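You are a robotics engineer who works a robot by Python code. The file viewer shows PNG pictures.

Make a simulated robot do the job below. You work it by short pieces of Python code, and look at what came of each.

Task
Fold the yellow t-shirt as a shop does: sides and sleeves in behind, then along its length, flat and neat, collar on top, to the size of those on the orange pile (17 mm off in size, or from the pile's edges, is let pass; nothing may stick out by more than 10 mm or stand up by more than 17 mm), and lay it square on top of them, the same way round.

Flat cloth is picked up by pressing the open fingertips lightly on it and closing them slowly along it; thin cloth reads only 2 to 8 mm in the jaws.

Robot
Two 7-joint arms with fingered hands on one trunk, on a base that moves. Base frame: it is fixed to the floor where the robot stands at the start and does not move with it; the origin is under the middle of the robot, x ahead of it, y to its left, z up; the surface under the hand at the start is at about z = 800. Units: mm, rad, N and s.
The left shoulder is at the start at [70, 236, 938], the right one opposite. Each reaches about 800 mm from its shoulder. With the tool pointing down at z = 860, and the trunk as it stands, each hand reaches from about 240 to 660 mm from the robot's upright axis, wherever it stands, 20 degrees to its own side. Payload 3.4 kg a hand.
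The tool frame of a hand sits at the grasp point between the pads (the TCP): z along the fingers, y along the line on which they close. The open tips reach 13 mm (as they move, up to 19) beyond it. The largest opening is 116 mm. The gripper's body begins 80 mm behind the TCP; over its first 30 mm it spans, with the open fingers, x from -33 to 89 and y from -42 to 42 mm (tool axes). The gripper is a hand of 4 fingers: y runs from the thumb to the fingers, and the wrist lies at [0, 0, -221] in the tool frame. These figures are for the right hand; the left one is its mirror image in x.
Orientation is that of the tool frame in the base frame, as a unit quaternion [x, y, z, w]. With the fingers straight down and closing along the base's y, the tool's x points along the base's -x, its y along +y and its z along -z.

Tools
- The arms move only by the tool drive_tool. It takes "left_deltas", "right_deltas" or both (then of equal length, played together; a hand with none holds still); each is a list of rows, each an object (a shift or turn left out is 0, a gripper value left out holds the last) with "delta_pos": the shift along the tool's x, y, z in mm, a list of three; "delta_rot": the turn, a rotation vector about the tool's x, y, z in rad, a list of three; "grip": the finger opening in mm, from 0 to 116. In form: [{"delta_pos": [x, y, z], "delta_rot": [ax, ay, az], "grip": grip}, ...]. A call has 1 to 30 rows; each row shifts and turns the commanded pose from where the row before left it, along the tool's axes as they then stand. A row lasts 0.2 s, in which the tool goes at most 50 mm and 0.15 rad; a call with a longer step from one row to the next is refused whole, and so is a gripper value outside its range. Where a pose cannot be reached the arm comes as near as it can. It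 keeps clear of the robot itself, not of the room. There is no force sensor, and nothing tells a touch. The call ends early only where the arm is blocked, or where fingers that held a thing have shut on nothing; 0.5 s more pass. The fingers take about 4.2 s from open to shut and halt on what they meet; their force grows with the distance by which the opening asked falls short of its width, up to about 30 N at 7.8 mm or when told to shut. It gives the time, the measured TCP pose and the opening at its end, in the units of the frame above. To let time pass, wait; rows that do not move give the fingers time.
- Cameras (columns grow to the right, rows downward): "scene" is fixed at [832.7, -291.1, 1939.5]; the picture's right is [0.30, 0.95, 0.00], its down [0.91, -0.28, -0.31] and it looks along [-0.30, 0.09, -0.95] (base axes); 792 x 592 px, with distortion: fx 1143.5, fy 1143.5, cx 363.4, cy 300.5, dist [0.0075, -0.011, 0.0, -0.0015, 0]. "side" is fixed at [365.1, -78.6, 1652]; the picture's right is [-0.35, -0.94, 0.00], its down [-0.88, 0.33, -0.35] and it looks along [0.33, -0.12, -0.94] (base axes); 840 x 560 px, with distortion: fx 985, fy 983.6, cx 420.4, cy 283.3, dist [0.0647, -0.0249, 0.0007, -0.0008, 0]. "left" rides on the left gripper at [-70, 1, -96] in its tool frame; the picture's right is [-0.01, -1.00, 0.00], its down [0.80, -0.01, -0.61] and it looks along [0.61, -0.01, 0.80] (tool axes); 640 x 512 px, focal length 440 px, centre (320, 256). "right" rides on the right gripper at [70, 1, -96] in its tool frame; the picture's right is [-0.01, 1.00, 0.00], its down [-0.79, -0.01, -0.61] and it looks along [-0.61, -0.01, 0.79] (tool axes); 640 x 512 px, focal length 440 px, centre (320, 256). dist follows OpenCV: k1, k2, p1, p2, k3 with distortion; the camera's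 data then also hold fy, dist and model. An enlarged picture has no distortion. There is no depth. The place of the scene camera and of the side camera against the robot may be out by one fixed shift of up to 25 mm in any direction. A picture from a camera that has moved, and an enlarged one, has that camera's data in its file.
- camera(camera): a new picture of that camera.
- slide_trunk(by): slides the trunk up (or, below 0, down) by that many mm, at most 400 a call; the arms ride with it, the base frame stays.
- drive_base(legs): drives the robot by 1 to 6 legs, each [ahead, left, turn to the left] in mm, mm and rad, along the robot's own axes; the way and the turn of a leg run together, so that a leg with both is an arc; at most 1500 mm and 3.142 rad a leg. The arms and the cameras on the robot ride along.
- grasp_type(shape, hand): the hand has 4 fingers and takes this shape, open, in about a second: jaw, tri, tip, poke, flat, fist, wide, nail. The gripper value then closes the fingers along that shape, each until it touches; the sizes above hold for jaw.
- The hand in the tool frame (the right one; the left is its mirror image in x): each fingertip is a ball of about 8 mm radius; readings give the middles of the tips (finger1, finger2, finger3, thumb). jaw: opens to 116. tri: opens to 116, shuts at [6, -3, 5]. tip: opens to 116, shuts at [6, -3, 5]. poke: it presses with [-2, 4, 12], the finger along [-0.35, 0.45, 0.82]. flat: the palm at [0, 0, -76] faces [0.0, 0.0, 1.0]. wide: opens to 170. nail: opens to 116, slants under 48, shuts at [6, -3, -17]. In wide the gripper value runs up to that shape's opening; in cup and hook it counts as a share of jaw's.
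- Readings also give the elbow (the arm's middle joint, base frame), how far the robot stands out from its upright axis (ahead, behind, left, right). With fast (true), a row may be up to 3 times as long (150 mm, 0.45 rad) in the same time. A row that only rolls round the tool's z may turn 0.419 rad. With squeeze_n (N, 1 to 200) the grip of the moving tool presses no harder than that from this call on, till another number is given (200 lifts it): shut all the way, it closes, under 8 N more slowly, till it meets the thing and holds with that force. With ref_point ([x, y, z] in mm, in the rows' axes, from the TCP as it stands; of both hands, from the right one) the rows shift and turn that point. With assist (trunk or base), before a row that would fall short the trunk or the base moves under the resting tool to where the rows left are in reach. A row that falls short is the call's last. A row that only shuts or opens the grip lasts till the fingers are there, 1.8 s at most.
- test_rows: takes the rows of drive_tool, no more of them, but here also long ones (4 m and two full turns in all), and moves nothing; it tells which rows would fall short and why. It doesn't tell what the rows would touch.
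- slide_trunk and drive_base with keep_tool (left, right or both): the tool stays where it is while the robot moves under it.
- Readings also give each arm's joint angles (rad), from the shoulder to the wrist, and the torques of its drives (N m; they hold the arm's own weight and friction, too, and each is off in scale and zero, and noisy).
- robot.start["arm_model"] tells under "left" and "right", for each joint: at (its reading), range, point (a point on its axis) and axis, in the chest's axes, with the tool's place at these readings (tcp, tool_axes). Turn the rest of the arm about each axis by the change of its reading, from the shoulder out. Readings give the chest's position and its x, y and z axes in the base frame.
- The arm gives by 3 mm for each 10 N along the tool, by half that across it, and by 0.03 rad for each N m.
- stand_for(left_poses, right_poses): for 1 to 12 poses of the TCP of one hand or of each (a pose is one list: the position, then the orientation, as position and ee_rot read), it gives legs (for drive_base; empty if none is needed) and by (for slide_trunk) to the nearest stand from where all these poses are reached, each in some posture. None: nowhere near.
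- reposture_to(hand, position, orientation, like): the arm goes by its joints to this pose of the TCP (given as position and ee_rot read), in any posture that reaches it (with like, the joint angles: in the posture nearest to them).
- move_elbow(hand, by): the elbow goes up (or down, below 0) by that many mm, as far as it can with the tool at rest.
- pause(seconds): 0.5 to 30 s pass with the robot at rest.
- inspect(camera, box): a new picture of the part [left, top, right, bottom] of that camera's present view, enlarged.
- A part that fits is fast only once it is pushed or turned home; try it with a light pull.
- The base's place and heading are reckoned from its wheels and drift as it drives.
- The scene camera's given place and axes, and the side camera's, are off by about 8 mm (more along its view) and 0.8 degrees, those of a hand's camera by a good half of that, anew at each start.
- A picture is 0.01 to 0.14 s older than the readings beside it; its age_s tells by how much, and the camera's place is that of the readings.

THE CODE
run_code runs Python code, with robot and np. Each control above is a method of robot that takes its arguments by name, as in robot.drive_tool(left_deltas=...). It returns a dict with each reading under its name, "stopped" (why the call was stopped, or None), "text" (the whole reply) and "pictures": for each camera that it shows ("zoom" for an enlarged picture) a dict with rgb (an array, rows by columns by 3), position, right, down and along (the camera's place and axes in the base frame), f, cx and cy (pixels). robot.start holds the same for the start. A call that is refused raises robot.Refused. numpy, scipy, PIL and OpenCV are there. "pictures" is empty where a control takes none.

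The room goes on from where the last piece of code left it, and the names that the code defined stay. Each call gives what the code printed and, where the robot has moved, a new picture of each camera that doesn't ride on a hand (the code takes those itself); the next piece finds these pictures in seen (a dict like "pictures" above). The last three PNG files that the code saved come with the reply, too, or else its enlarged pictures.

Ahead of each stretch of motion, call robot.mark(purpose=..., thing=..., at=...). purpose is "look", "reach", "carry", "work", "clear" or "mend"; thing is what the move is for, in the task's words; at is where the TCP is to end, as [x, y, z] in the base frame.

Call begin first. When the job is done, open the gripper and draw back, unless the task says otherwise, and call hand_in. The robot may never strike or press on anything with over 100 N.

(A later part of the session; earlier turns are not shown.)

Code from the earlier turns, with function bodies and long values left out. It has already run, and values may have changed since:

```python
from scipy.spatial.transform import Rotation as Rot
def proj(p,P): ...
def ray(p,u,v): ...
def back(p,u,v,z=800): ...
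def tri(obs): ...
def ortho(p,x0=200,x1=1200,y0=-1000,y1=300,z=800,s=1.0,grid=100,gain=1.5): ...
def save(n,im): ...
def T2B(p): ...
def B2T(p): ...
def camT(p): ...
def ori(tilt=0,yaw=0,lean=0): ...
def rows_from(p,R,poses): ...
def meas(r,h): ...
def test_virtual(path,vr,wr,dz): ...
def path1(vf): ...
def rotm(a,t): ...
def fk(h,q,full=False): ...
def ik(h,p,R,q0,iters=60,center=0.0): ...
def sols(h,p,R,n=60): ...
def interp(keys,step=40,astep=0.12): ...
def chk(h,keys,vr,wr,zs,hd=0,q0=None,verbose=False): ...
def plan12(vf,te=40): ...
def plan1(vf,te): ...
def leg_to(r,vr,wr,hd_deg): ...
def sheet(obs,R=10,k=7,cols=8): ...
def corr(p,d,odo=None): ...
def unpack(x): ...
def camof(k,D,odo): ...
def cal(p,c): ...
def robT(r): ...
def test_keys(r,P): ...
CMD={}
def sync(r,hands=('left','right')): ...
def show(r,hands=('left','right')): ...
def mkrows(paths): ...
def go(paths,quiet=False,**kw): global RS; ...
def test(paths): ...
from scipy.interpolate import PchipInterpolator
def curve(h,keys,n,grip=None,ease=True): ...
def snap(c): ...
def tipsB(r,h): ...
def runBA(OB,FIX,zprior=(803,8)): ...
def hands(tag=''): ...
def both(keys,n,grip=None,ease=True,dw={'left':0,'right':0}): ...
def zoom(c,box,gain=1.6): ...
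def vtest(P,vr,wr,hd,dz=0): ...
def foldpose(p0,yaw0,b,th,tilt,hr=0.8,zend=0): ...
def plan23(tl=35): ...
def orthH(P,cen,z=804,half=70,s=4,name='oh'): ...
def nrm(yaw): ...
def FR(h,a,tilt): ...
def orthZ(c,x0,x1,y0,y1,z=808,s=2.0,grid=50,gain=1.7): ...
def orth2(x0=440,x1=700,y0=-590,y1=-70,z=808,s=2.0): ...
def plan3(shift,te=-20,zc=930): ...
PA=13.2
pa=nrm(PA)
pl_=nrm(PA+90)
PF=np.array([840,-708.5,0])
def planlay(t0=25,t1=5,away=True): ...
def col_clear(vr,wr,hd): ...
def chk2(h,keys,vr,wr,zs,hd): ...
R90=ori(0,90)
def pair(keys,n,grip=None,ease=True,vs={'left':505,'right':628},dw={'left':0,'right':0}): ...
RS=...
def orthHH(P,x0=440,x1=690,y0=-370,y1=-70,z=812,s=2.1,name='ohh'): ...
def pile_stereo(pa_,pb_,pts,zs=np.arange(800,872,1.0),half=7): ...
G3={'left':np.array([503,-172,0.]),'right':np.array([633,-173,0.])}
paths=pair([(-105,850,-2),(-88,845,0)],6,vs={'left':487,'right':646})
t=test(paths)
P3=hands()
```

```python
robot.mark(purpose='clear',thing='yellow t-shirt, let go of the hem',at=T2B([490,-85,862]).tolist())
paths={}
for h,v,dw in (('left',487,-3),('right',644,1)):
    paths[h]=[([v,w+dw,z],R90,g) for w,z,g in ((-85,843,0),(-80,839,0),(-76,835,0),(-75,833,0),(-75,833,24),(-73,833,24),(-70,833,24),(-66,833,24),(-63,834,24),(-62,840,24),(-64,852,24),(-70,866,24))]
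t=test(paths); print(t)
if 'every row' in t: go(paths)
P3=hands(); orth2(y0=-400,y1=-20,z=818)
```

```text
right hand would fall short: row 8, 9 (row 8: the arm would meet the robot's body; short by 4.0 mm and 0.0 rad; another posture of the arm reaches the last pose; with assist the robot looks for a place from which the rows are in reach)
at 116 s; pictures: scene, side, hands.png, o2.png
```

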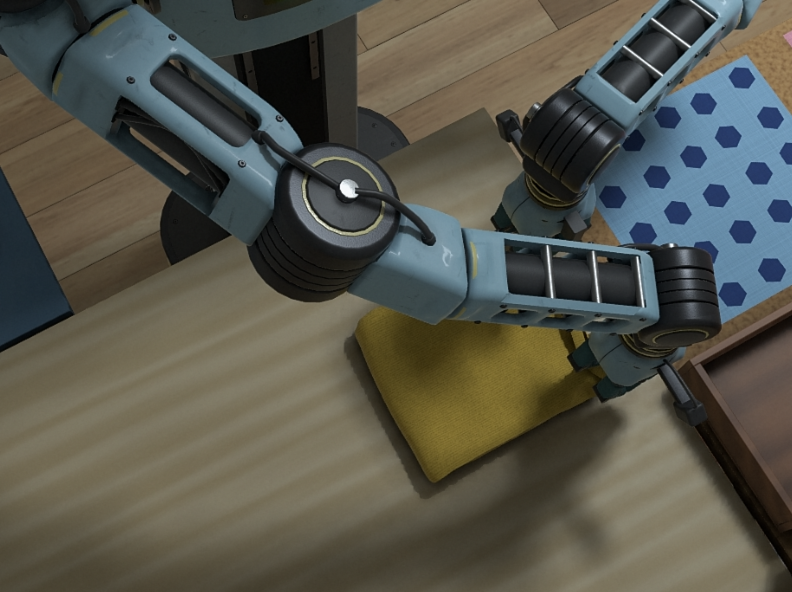

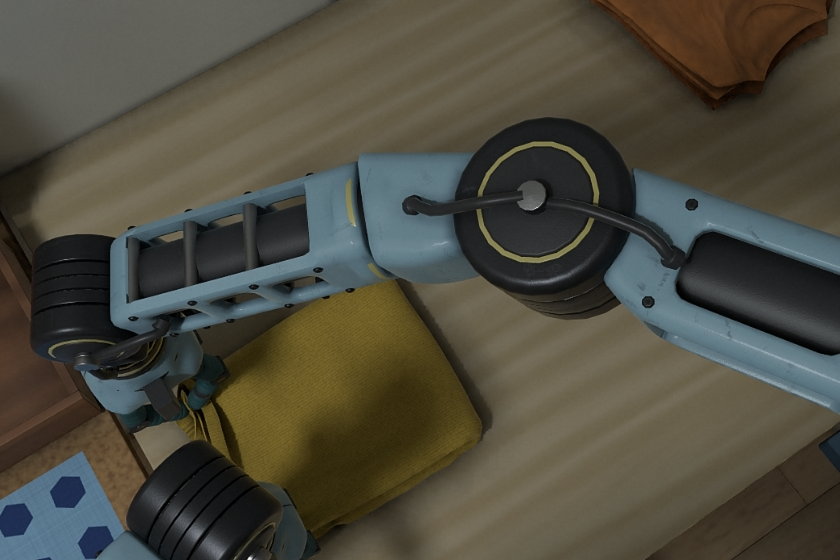

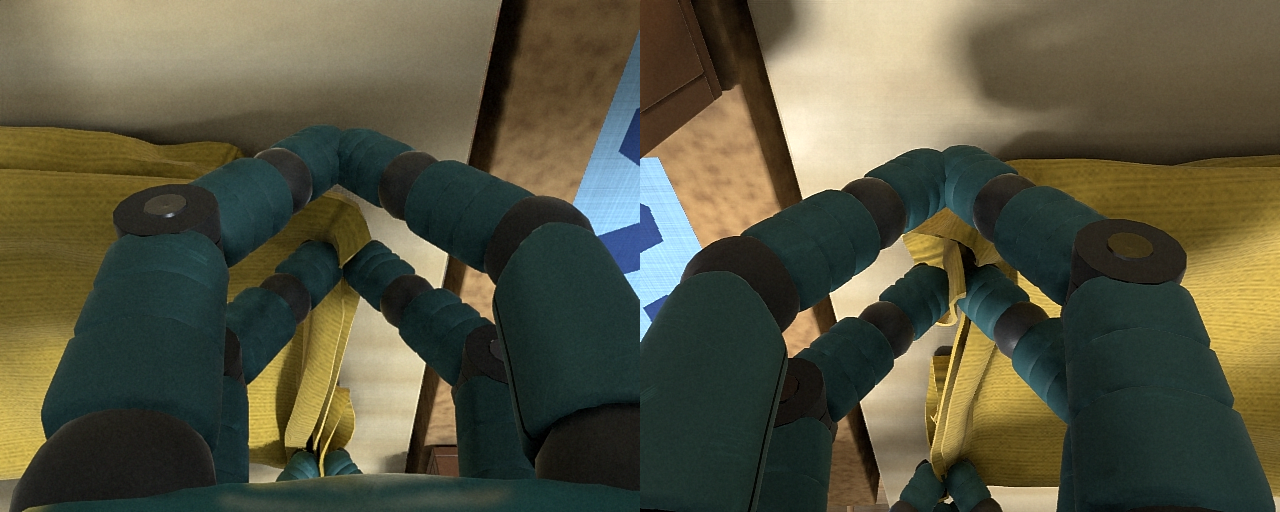

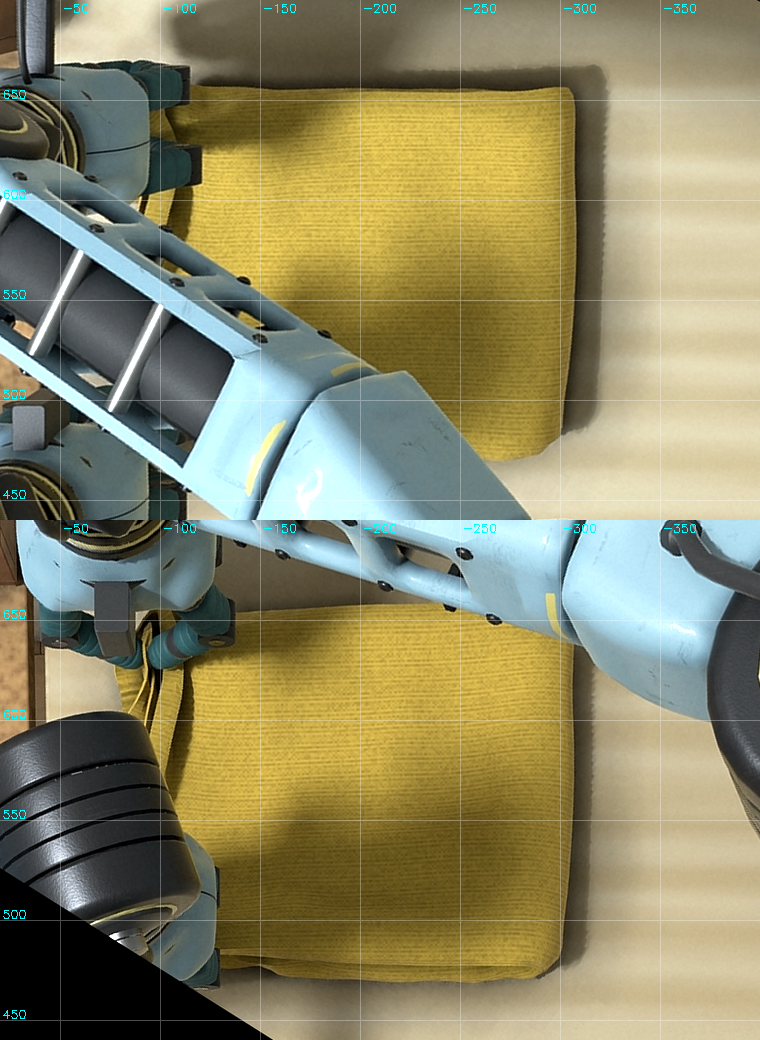

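```python
paths={}
for h,v,dw in (('left',487,-2),('right',643,0)):
    paths[h]=[([v,w+dw,z],ori(t,90),g) for w,z,g,t in ((-85,843,0,1),(-81,840,0,2),(-78,837,0,3),(-77,836,0,3),(-77,836,18,3),(-76,837,18,3),(-76,841,18,3),(-77,850,18,3),(-80,862,18,3),(-90,875,18,3))]
t=test(paths); print(t)
if 'every row' in t: go(paths)
P3=hands(); orth2(y0=-400,y1=-20,z=818)
```

```text
every row is in reach
left t 122.6 pos [487.4 -93.6 875. ] err [ 0.4 -1.6  0. ] rot [ 0.001 -0.008 -0.004] gap 19.0
    tips [[-19.2, 17.4, 4.3], [19.2, 18.3, 4.6], [19.0, -18.0, 3.0], [-18.7, -17.0, 4.8]] q [0.53, 0.67, -1.13, 2.23, -2.39, 1.83, 2.85] tq [7.78, -0.16, 4.13, 4.37, -0.01, 0.19, 0.0]
right t 122.6 pos [642.9 -91.3 874.9] err [-0.1 -1.3 -0.1] rot [-0.001 -0.006 -0.002] gap 18.2
    tips [[19.7, 15.7, 5.4], [-18.5, 16.7, 4.1], [-18.6, -16.8, 4.7], [19.0, -17.4, 4.1]] q [1.44, -0.22, -1.95, 0.98, -1.47, 1.16, -0.37] tq [11.89, -1.82, 5.27, -1.03, 0.01, -0.09, 0.03]
at 123 s; pictures: scene, side, hands.png, o2.png
```

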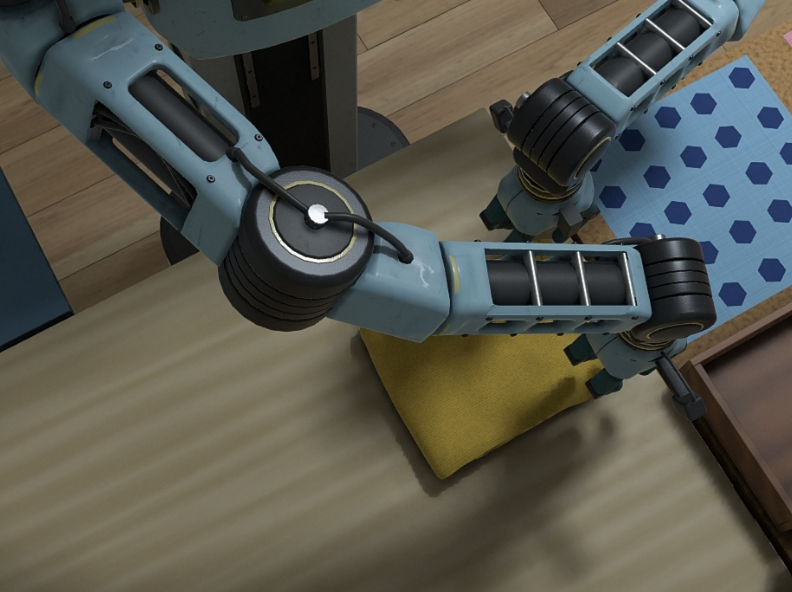

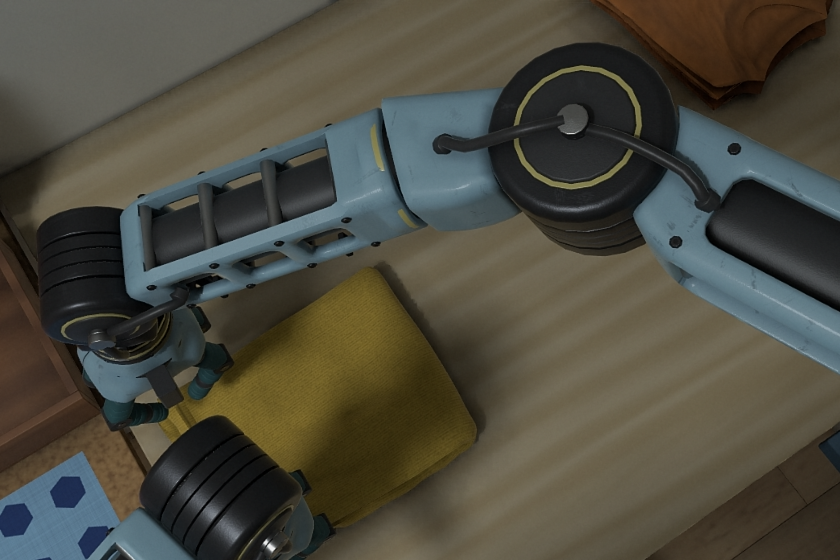

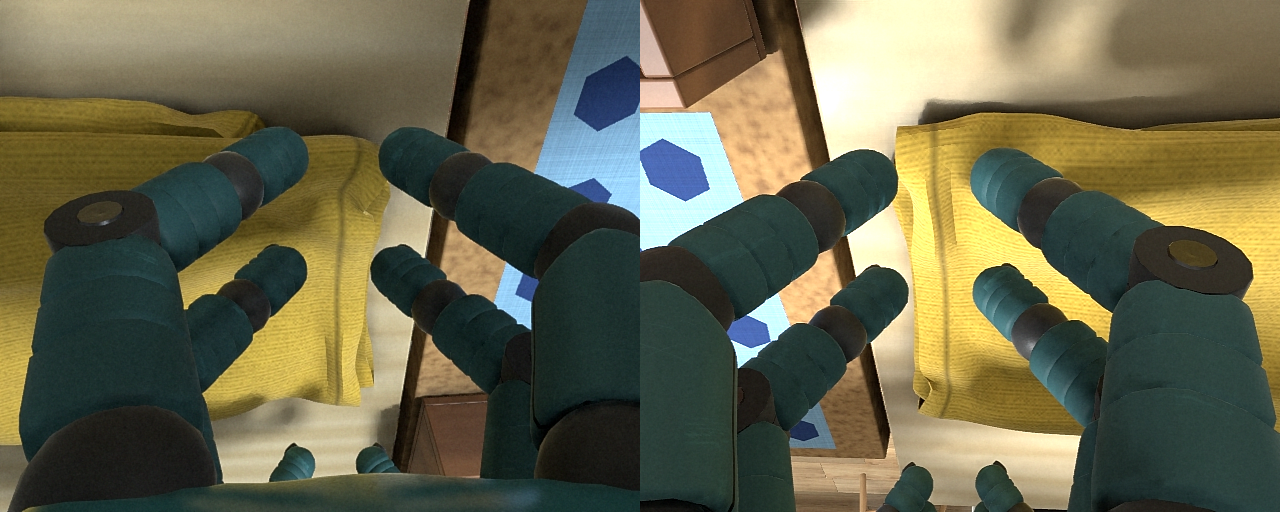

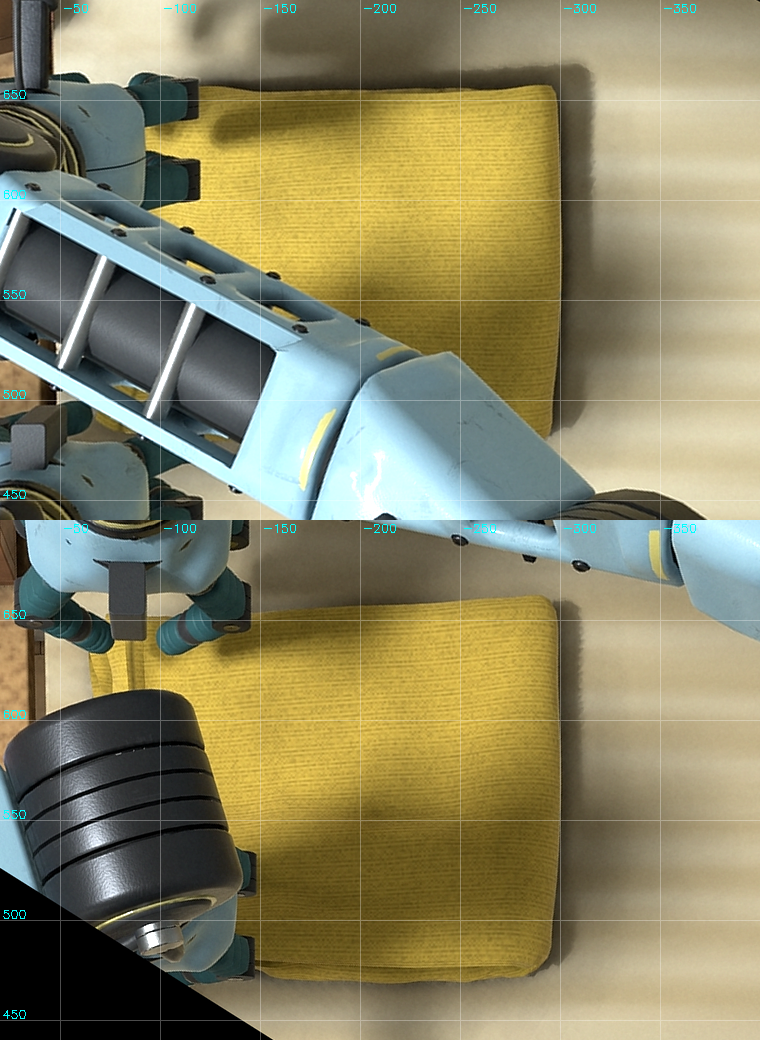

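```python
print('near shoulder corner',back(P3['left'],265,115,z=806).round(0),'hem',back(P3['left'],372,300,z=815).round(0),back(P3['right'],272,300,z=815).round(0))
def toCur(p,R,vr,wr,hd,dz=0):
    v0,w0,z0,h0=robT(RS); Rz=Rot.from_euler('z',h0-hd,degrees=True).as_matrix()
    return (Rz@(np.array(p,float)-[vr,wr,dz])+[v0,w0,0],Rz@R)
def hp(c,yaw,tilt,half=62):
    l=nrm(yaw+90); return {'left':(np.array(c)+l*half,ori(tilt,yaw)),'right':(np.array(c)-l*half,ori(tilt,yaw))}
def laykeys(t0,t1): return [(PF+pa*d+[0,0,z],PA,t) for d,z,t in ((-240,1085,t0),(-200,1066,t0),(-110,975,(t0+t1)/2),(-12,866,t1))]
def fullplan(vr,wr,hd,t0,t1,dz=0):
    K=[hp([568,-282,870],90,0),hp([568,-282,823],90,0),hp([572,-262,900],88,0),hp([590,-225,980],75,5),hp([600,-210,1050],60,10)]
    P={h:[k[h] for k in K] for h in ('left','right')}
    for c,y,t in laykeys(t0,t1):
        k=hp(c,y,t)
        for h in P: P[h].append(toCur(*k[h],vr,wr,hd,dz))
    return P
for st in [(320,-395,-27,12,8),(310,-400,-25,10,10),(300,-390,-28,15,15),(290,-400,-24,15,15),(300,-370,-30,20,20)]:
    P=fullplan(*st); L={h:[hp(*k)[h] for k in laykeys(*st[3:])] for h in P}
    print(st,'col',col_clear(*st[:3]),[chk2(h,L[h],st[0],st[1],1247,st[2]) for h in L]); print('   '+test(P)[:700])
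```

```text
near shoulder corner [ 481. -118.  806.] hem [573. -71. 815.] [567. -70. 815.]
(320, -395, -27, 12, 8) col (29, 92) [(0, -425), (1, -906)]
   every row is in reach
(310, -400, -25, 10, 10) col (44, 82) [(0, -419), (0, -911)]
   every row is in reach
(300, -390, -28, 15, 15) col (47, 99) [(0, -426), (4, -899)]
   every row is in reach
(290, -400, -24, 15, 15) col (66, 80) [(0, -422), (0, -913)]
   every row is in reach
(300, -370, -30, 20, 20) col (42, 124) [(6, -428), (5, -879)]
   right hand would fall short: row 9 (row 9: the arm is stretched; short by 4.0 mm and 0.0 rad; the last pose is in reach with the trunk moved by -50.0 mm; with assist the robot looks for a place from which the rows are in reach)
at 123 s; pictures: scene, side
```

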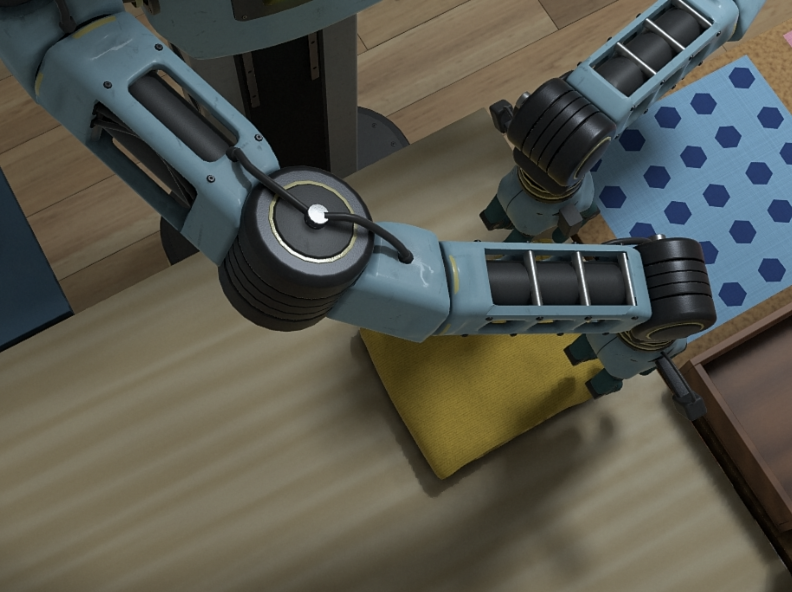

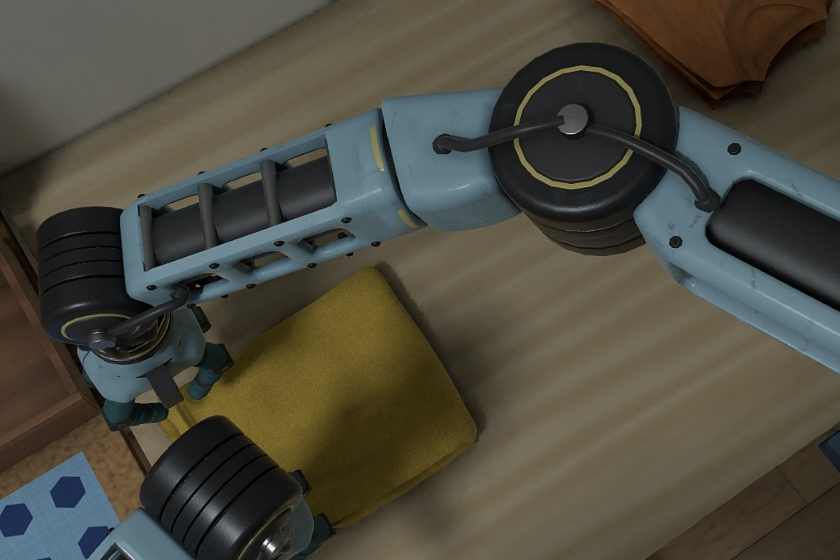

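```python
robot.mark(purpose='reach',thing='folded yellow t-shirt, both ends of the length fold',at=T2B([506,-281,855]).tolist())
paths=pair([(-200,884,0),(-270,872,0),(-281,856,0)],10,grip=24,vs={'left':506,'right':630})
t=test(paths); print(t)
if 'every row' in t: go(paths)
P3=hands(); orthH(P3,{h:CMD[h][0] for h in CMD},z=822); orth2(y0=-400,y1=-20,z=818)
```

```text
every row is in reach
left t 125.9 pos [ 506.2 -282.2  855.8] err [ 0.2 -1.2 -0.2] rot [ 0.006 -0.003 -0.002] gap 24.8
    tips [[-19.1, 19.3, 4.6], [19.3, 19.8, 3.5], [19.1, -19.8, 3.4], [-18.7, -19.8, 5.1]] q [0.66, 0.03, -1.28, 1.65, -2.5, 1.79, 2.94] tq [9.28, -3.62, 3.8, 5.01, -0.05, 0.12, -0.02]
right t 125.9 pos [ 629.9 -282.2  855.6] err [-0.1 -1.2 -0.4] rot [ 0.004 -0.    -0.   ] gap 23.8
    tips [[18.6, 19.9, 4.7], [-19.0, 20.0, 3.5], [-19.1, -20.4, 5.0], [18.9, -20.6, 4.4]] q [1.55, 0.39, -2.08, 1.61, -1.62, 1.05, -0.33] tq [11.78, 0.27, 5.69, -0.31, -0.17, -0.05, 0.08]
at 126 s; pictures: scene, side, hands.png, oh.png, o2.png
```

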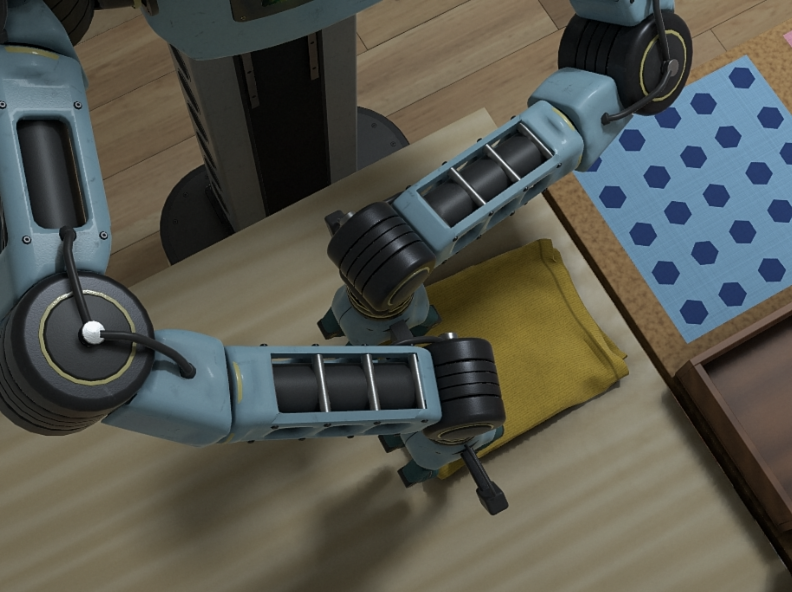

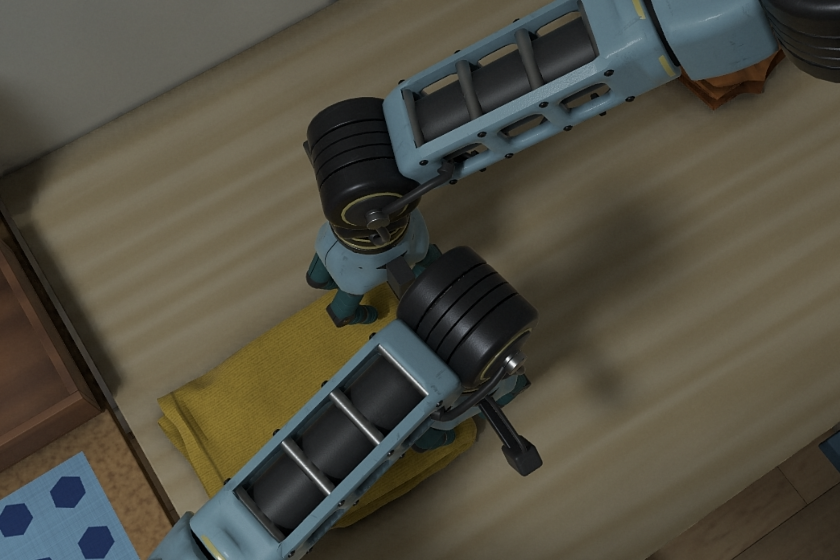

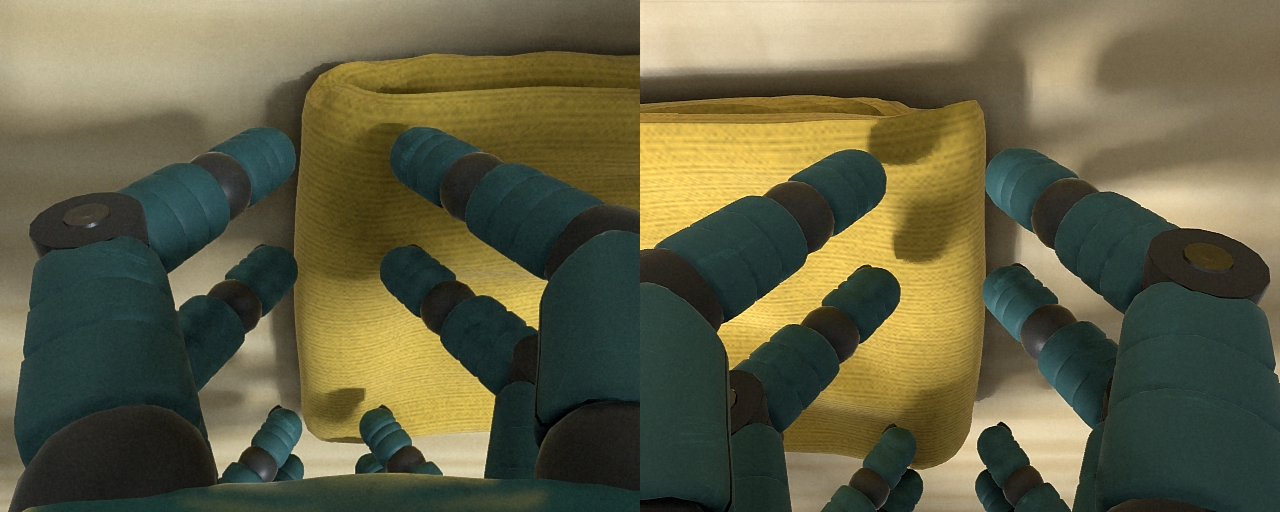

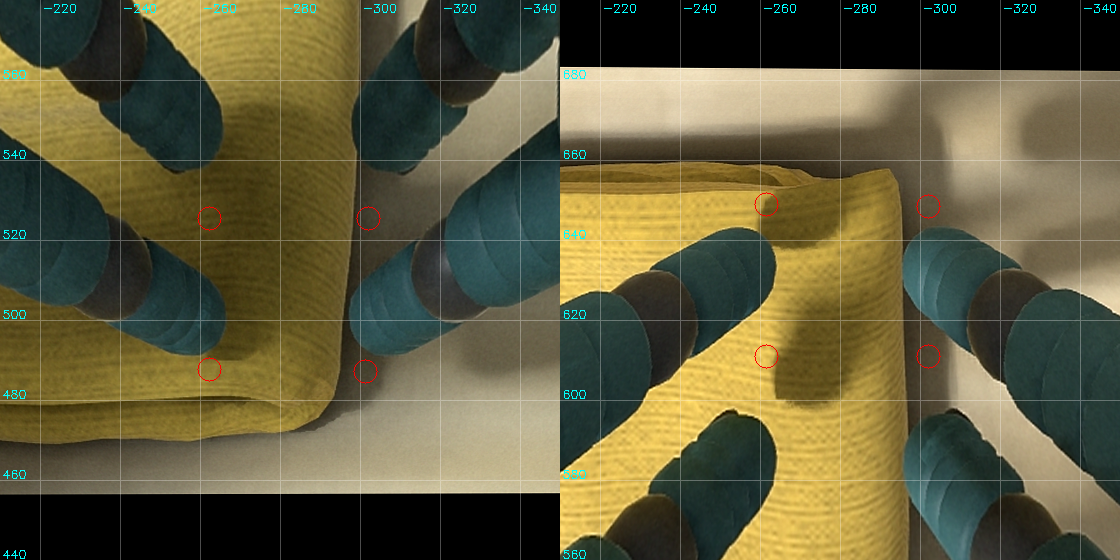

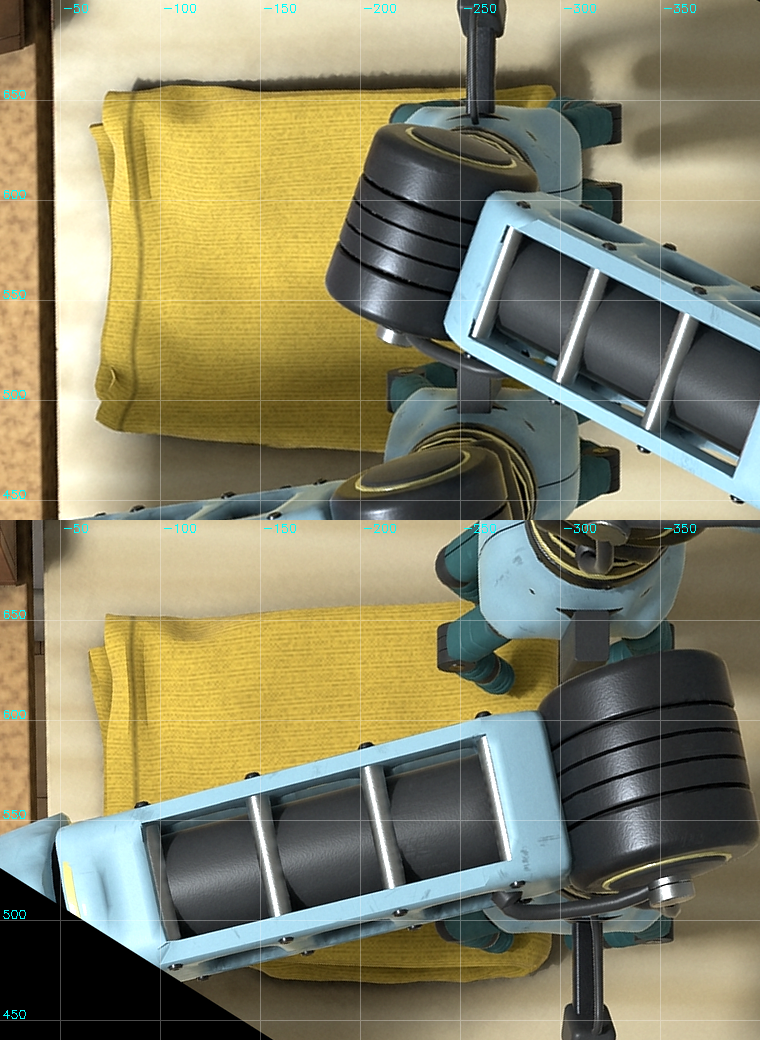

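```python
robot.mark(purpose='reach',thing='folded yellow t-shirt, both ends of the length fold',at=T2B([507,-285,824]).tolist())
G4={'left':np.array([507,-283.5,0.]),'right':np.array([628.5,-283.5,0.])}
paths={h:[(G4[h]+[0,0,z],R90) for z in (850,841,833,827,824)] for h in G4}
t=test(paths); print(t)
if 'every row' in t: go(paths)
P3=hands()
```

```text
every row is in reach
left t 127.3 pos [ 507.2 -284.9  824.9] err [ 0.2 -1.4  0.9] rot [ 0.006 -0.003 -0.002] gap 24.3
    tips [[-19.1, 19.3, 4.6], [19.3, 19.8, 3.5], [18.9, -20.5, 5.0], [-18.7, -19.8, 5.1]] q [0.64, 0.02, -1.31, 1.56, -2.52, 1.7, 2.92] tq [7.92, -3.35, 3.45, 4.54, -0.08, -0.03, 0.0]
right t 127.3 pos [ 628.2 -284.5  824.4] err [-0.3 -1.   0.4] rot [ 0.006 -0.001 -0.   ] gap 24.0
    tips [[18.6, 19.9, 4.7], [-19.0, 20.0, 3.5], [-19.2, -18.8, 3.5], [18.9, -20.6, 4.4]] q [1.48, 0.36, -2.1, 1.55, -1.65, 1.0, -0.34] tq [10.47, -0.09, 5.02, -0.19, -0.1, -0.17, 0.09]
at 128 s; pictures: scene, side, hands.png
```

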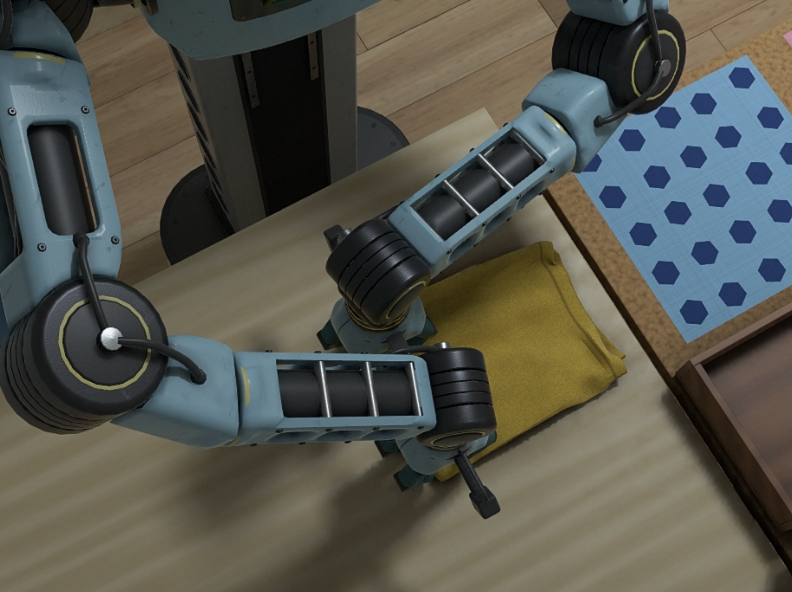

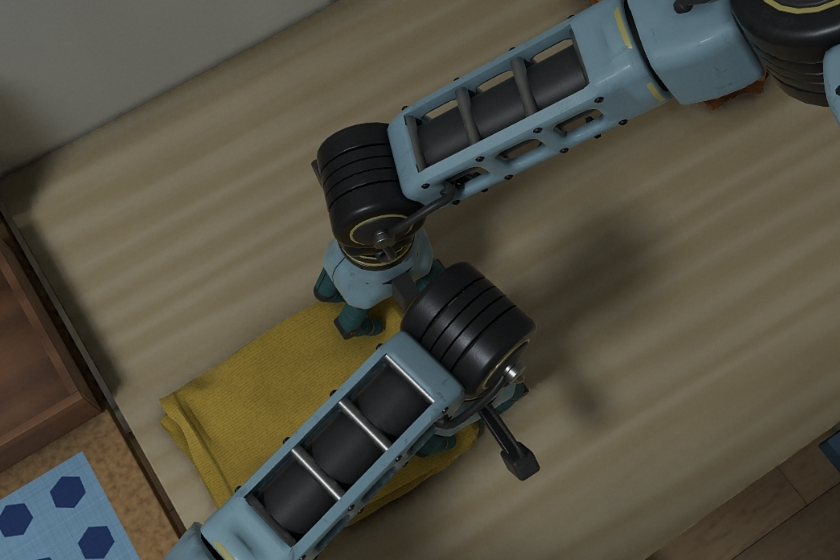

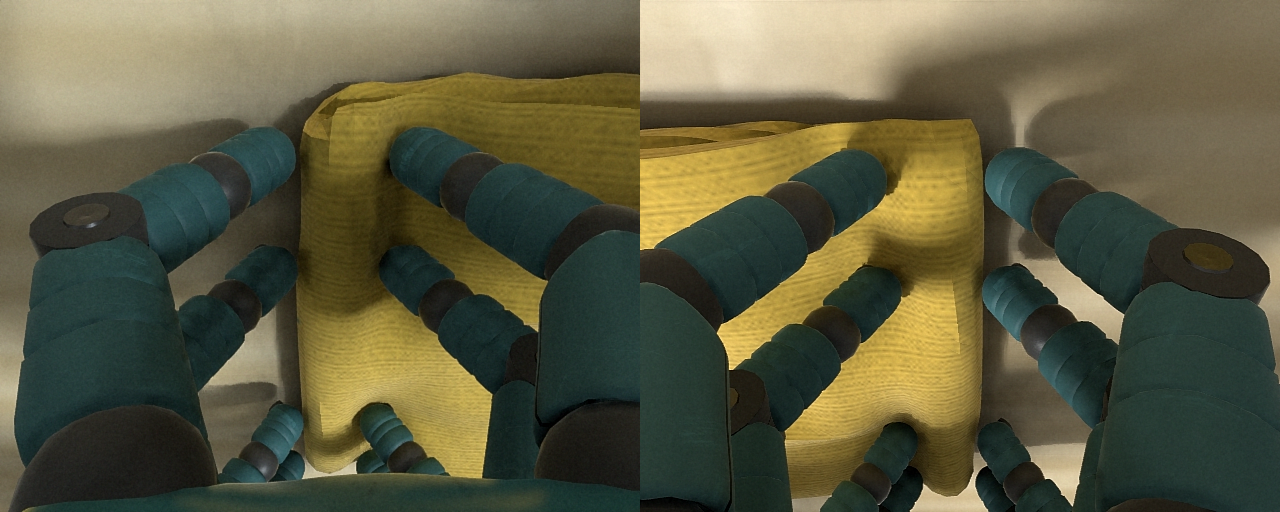

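```python
robot.mark(purpose='carry',thing='folded yellow t-shirt',at=T2B([507,-270,870]).tolist())
go({h:[(G4[h]+[0,d,822.5],R90,0) for d in (1.5,3,4.5,6,6,6,6,6)] for h in G4})
P3=hands('a')
go({h:[(G4[h]+[0,d,z],R90) for d,z in ((6,826),(7,834),(9,846),(13,860),(18,875))] for h in G4})
P3=hands()
```

```text
left t 129.9 pos [ 507.  -278.3  823.6] err [-0.  -0.8  1.1] rot [ 0.006 -0.003 -0.002] gap 0.0
    tips [[-19.7, 11.2, 6.1], [19.4, 10.2, 5.2], [19.4, -4.7, 5.1], [-18.8, -6.4, 4.5]] q [0.63, 0.04, -1.31, 1.58, -2.52, 1.7, 2.91] tq [7.2, -2.64, 2.59, 3.97, 0.17, -0.06, -0.01]
right t 129.9 pos [ 628.  -278.5  823.7] err [-0.5 -1.   1.2] rot [ 0.004 -0.    -0.   ] gap 0.0
    tips [[18.9, 8.5, 6.0], [-19.0, 7.7, 5.2], [-18.9, -9.6, 4.9], [19.4, -7.7, 5.0]] q [1.48, 0.34, -2.1, 1.53, -1.65, 1.01, -0.33] tq [10.28, -0.63, 4.15, -0.38, -0.19, -0.05, 0.08]
left t 131.8 pos [ 507.5 -266.5  874.7] err [ 0.5 -1.  -0.3] rot [ 0.004 -0.004 -0.002] gap 0.0
    tips [[-19.7, 11.2, 6.1], [19.4, 10.2, 5.2], [19.4, -4.7, 5.1], [-18.8, -6.4, 4.5]] q [0.67, 0.08, -1.25, 1.74, -2.47, 1.84, 2.95] tq [9.44, -3.94, 3.79, 4.46, 0.15, 0.14, -0.03]
right t 131.8 pos [ 628.5 -266.5  875.3] err [-0.  -1.   0.3] rot [ 0.004 -0.    -0.   ] gap 0.0
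    tips [[18.9, 8.5, 6.0], [-19.0, 7.7, 5.2], [-18.9, -9.6, 4.9], [19.4, -7.7, 5.0]] q [1.57, 0.36, -2.04, 1.62, -1.6, 1.1, -0.3] tq [11.38, -0.27, 5.98, -0.73, -0.09, -0.07, 0.01]
at 132 s; pictures: scene, side, handsa.png, hands.png
```

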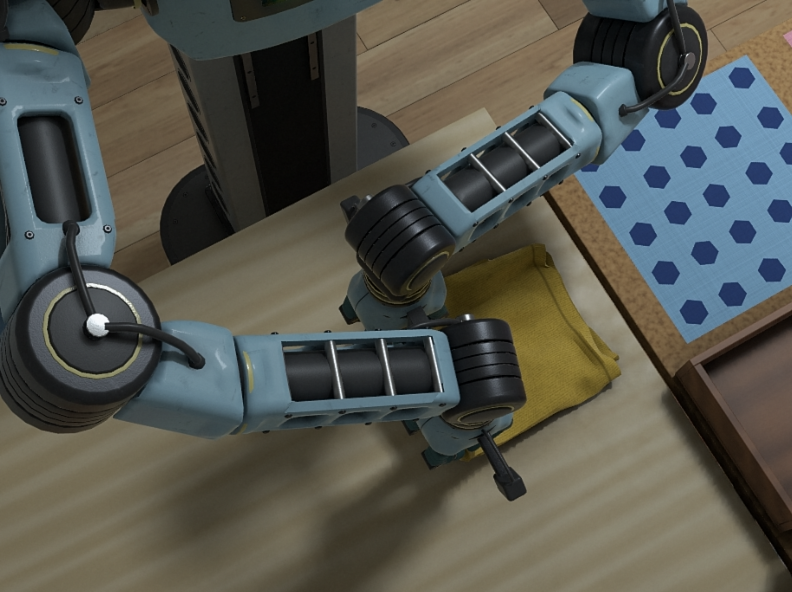

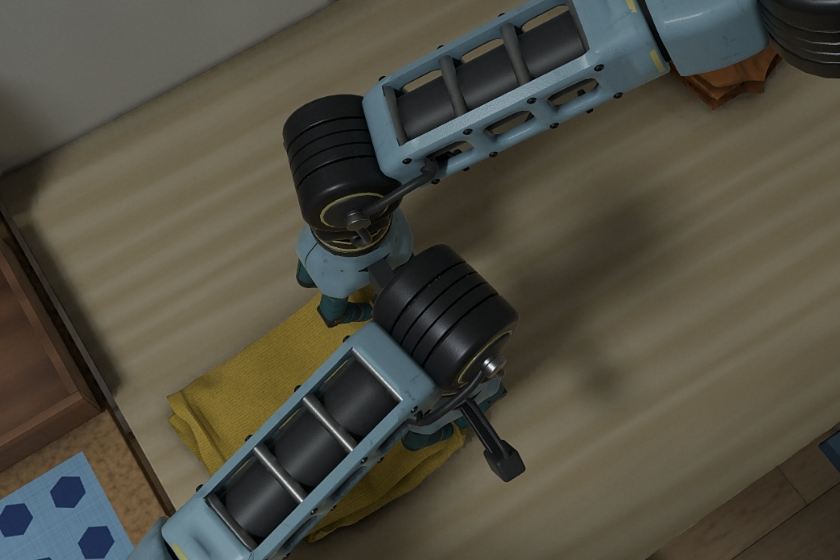

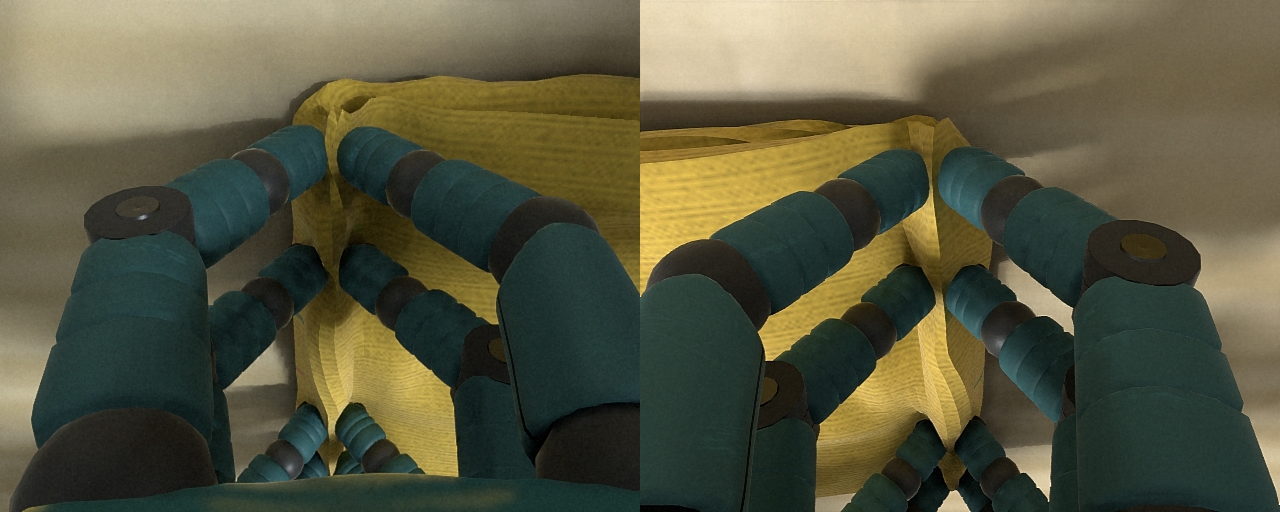

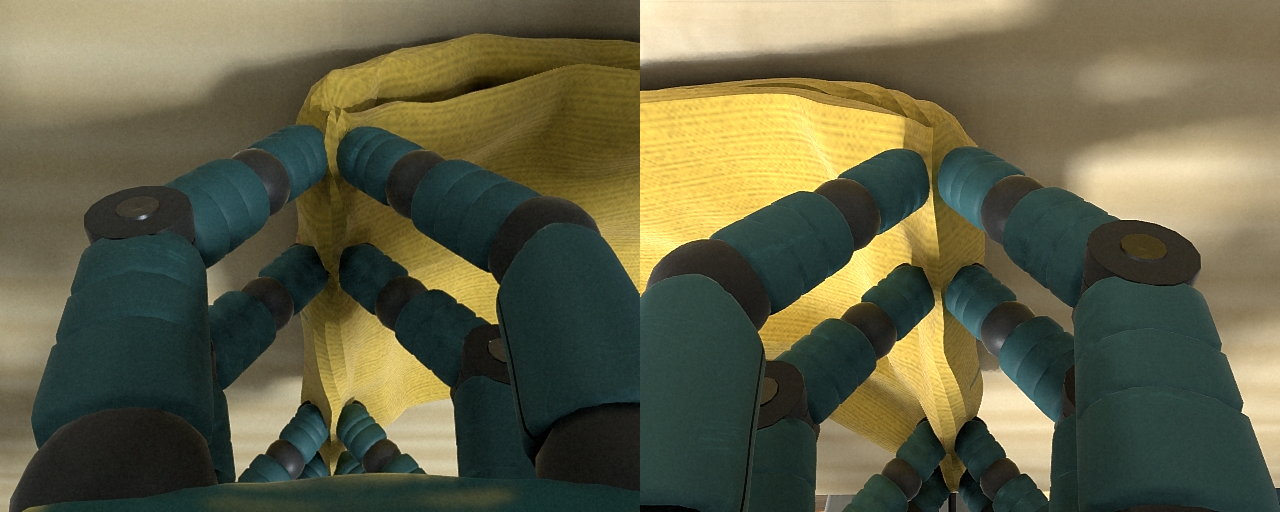

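```python
ST=(310,-398,-25)
HALF=60.8
kc=hp(PF+pa*(-250)+[0,0,1097],PA,10,HALF); kc={h:toCur(*kc[h],*ST) for h in kc}
print({h:kc[h][0].round(0) for h in kc})
cc=(kc['left'][0]+kc['right'][0])/2; yc=PA-ST[2]+robT(RS)[3]
def pairpath(keys,n,half=HALF,grip=None):
    """keys: (centre, yaw, tilt), starting from the first"""
    K=np.array([list(c)+[y,t] for c,y,t in keys],float); d=np.linalg.norm(np.diff(K*[1,1,1,2.5,2],axis=0),axis=1); t=np.r_[0,np.cumsum(d)]/d.sum()
    u=np.arange(1,n+1)/n; u=np.clip(u-0.5*np.sin(2*np.pi*u)/(2*np.pi),0,1); F=PchipInterpolator(t,K)(u)
    return {h:[hp(f[:3],f[3],f[4],half)[h]+(grip,) for f in F] for h in ('left','right')}
c0=(CMD['left'][0]+CMD['right'][0])/2
paths=pairpath([(c0,90,0),([572,-235,940],86,2),([585,-205,1010],72,6),([598,-205,1065],55,9),(cc,yc,10)],18)
robot.mark(purpose='carry',thing='folded yellow t-shirt to the orange pile',at=T2B(PF+pa*(-12)+pl_*61+[0,0,866]).tolist())
t=test(paths); print(t)
if 'every row' in t: go(paths)
def elbow_at(st):
    v0,w0,_,h0=robT(RS); e=B2T(RS['right_elbow'])-[v0,w0,0]
    return Rot.from_euler('z',st[2]-h0,degrees=True).apply(e)+[st[0],st[1],0]
print('right elbow at the pile stand',elbow_at(ST).round(0),RS['stands out'])
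P3=hands()
```

```text
{'left': array([ 562., -369., 1097.]), 'right': array([ 637., -465., 1097.])}
every row is in reach
Traceback (most recent call last):
  File "code69", line 15, in <module>
    if 'every row' in t: go(paths)
                         ~~^^^^^^^
  File "code18", line 21, in go
    RS=robot.drive_tool(**mkrows(part),**kw)
Refused: row 8 steps farther than a row can; nothing moved
at 132 s; pictures: scene, side
```

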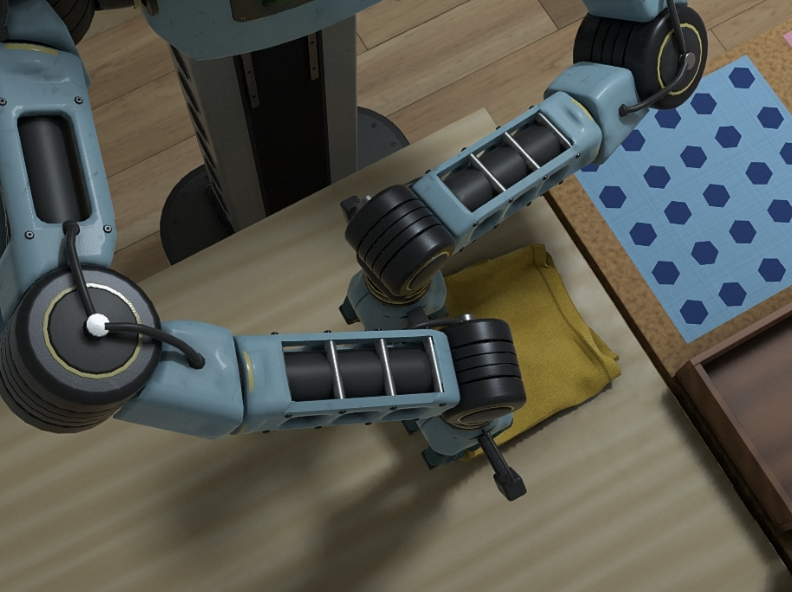

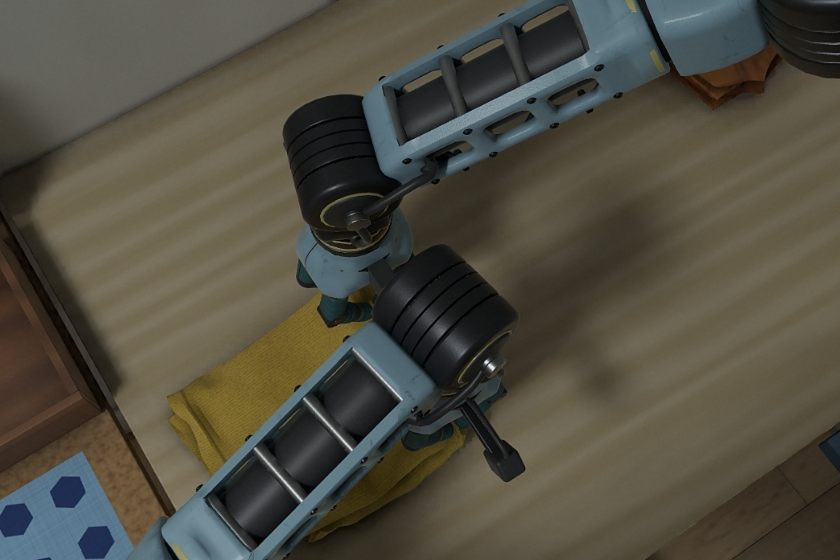

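```python
paths=pairpath([(c0,90,0),([572,-250,945],86,2),([580,-255,1020],74,6),([590,-315,1080],56,9),(cc,yc,10)],24)
t=test(paths); print(t)
if 'every row' in t: go(paths)
def elbow_at(st):
    v0,w0,_,h0=robT(RS); e=B2T(RS['right_elbow'])-[v0,w0,0]
    return Rot.from_euler('z',st[2]-h0,degrees=True).apply(e)+[st[0],st[1],0]
print('right elbow at the pile stand',elbow_at(ST).round(0),RS['stands out'])
P3=hands()
```

```text
every row is in reach
left t 137.6 pos [ 562.6 -371.5 1096.3] err [ 0.4 -2.1 -0.7] rot [0.003 0.001 0.004] gap 0.0
    tips [[-19.7, 11.2, 6.1], [19.4, 10.2, 5.2], [19.4, -4.7, 5.1], [-20.3, -5.9, 5.0]] q [1.75, -0.35, -1.52, 1.19, -1.55, 1.73, 2.2] tq [11.24, 0.88, 5.9, -1.08, -0.22, 0.23, -0.03]
right t 137.6 pos [ 637.7 -465.8 1095.8] err [ 0.2 -1.  -1.2] rot [ 0.001 -0.002 -0.002] gap 0.0
    tips [[18.9, 8.5, 6.0], [-19.0, 7.7, 5.2], [-17.7, -8.9, 4.5], [17.8, -7.9, 5.2]] q [2.04, 1.18, -1.89, 2.0, -1.39, 1.43, 0.13] tq [7.96, -3.23, 6.22, -1.43, -0.22, -0.32, 0.16]
right elbow at the pile stand [ 276. -911. 1299.] [510.0, 260.0, 300.0, 550.0]
at 138 s; pictures: scene, side, hands.png
```

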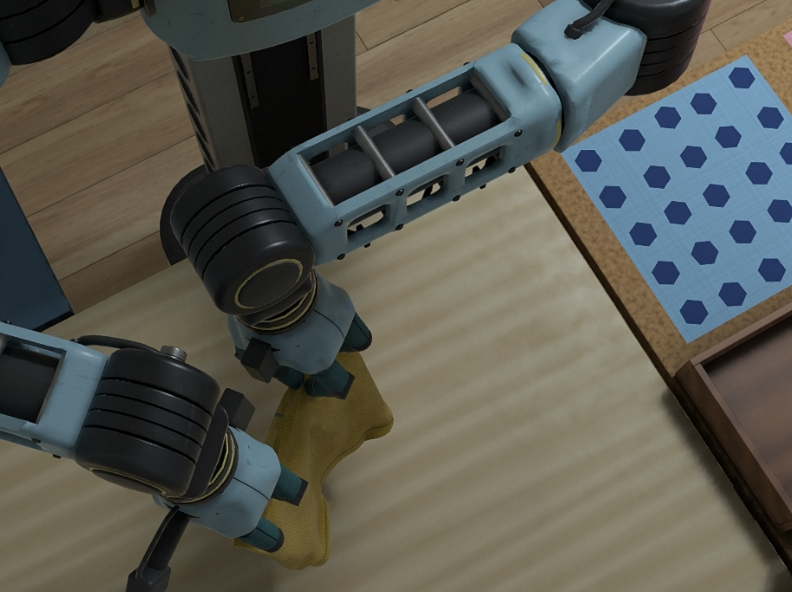

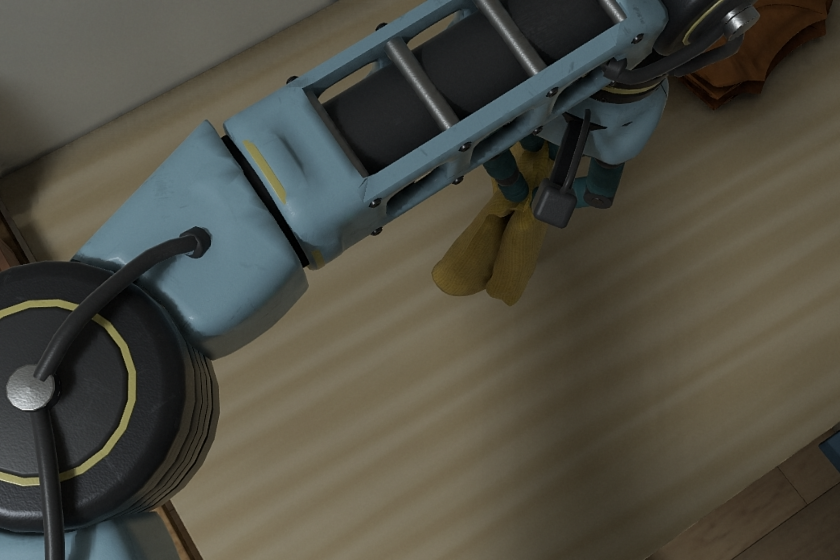

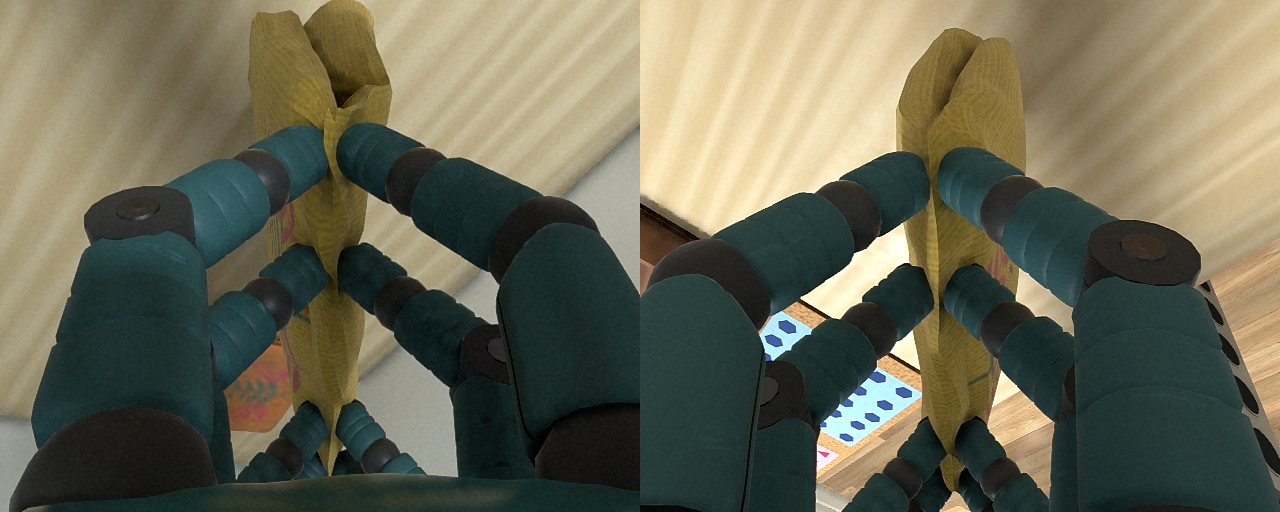

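```python
za,ia=zoom('scene',[200,330,440,590],2.2); zb,ib=zoom('side',[400,110,620,320],2.4)
save('za',ia);save('zb',ib)
save('z1',np.hstack([zoom('left',[200,0,440,192],1.5)[1],zoom('right',[200,10,440,202],1.3)[1]]))
```

```text
at 138 s; pictures: za.png, zb.png, z1.png
```

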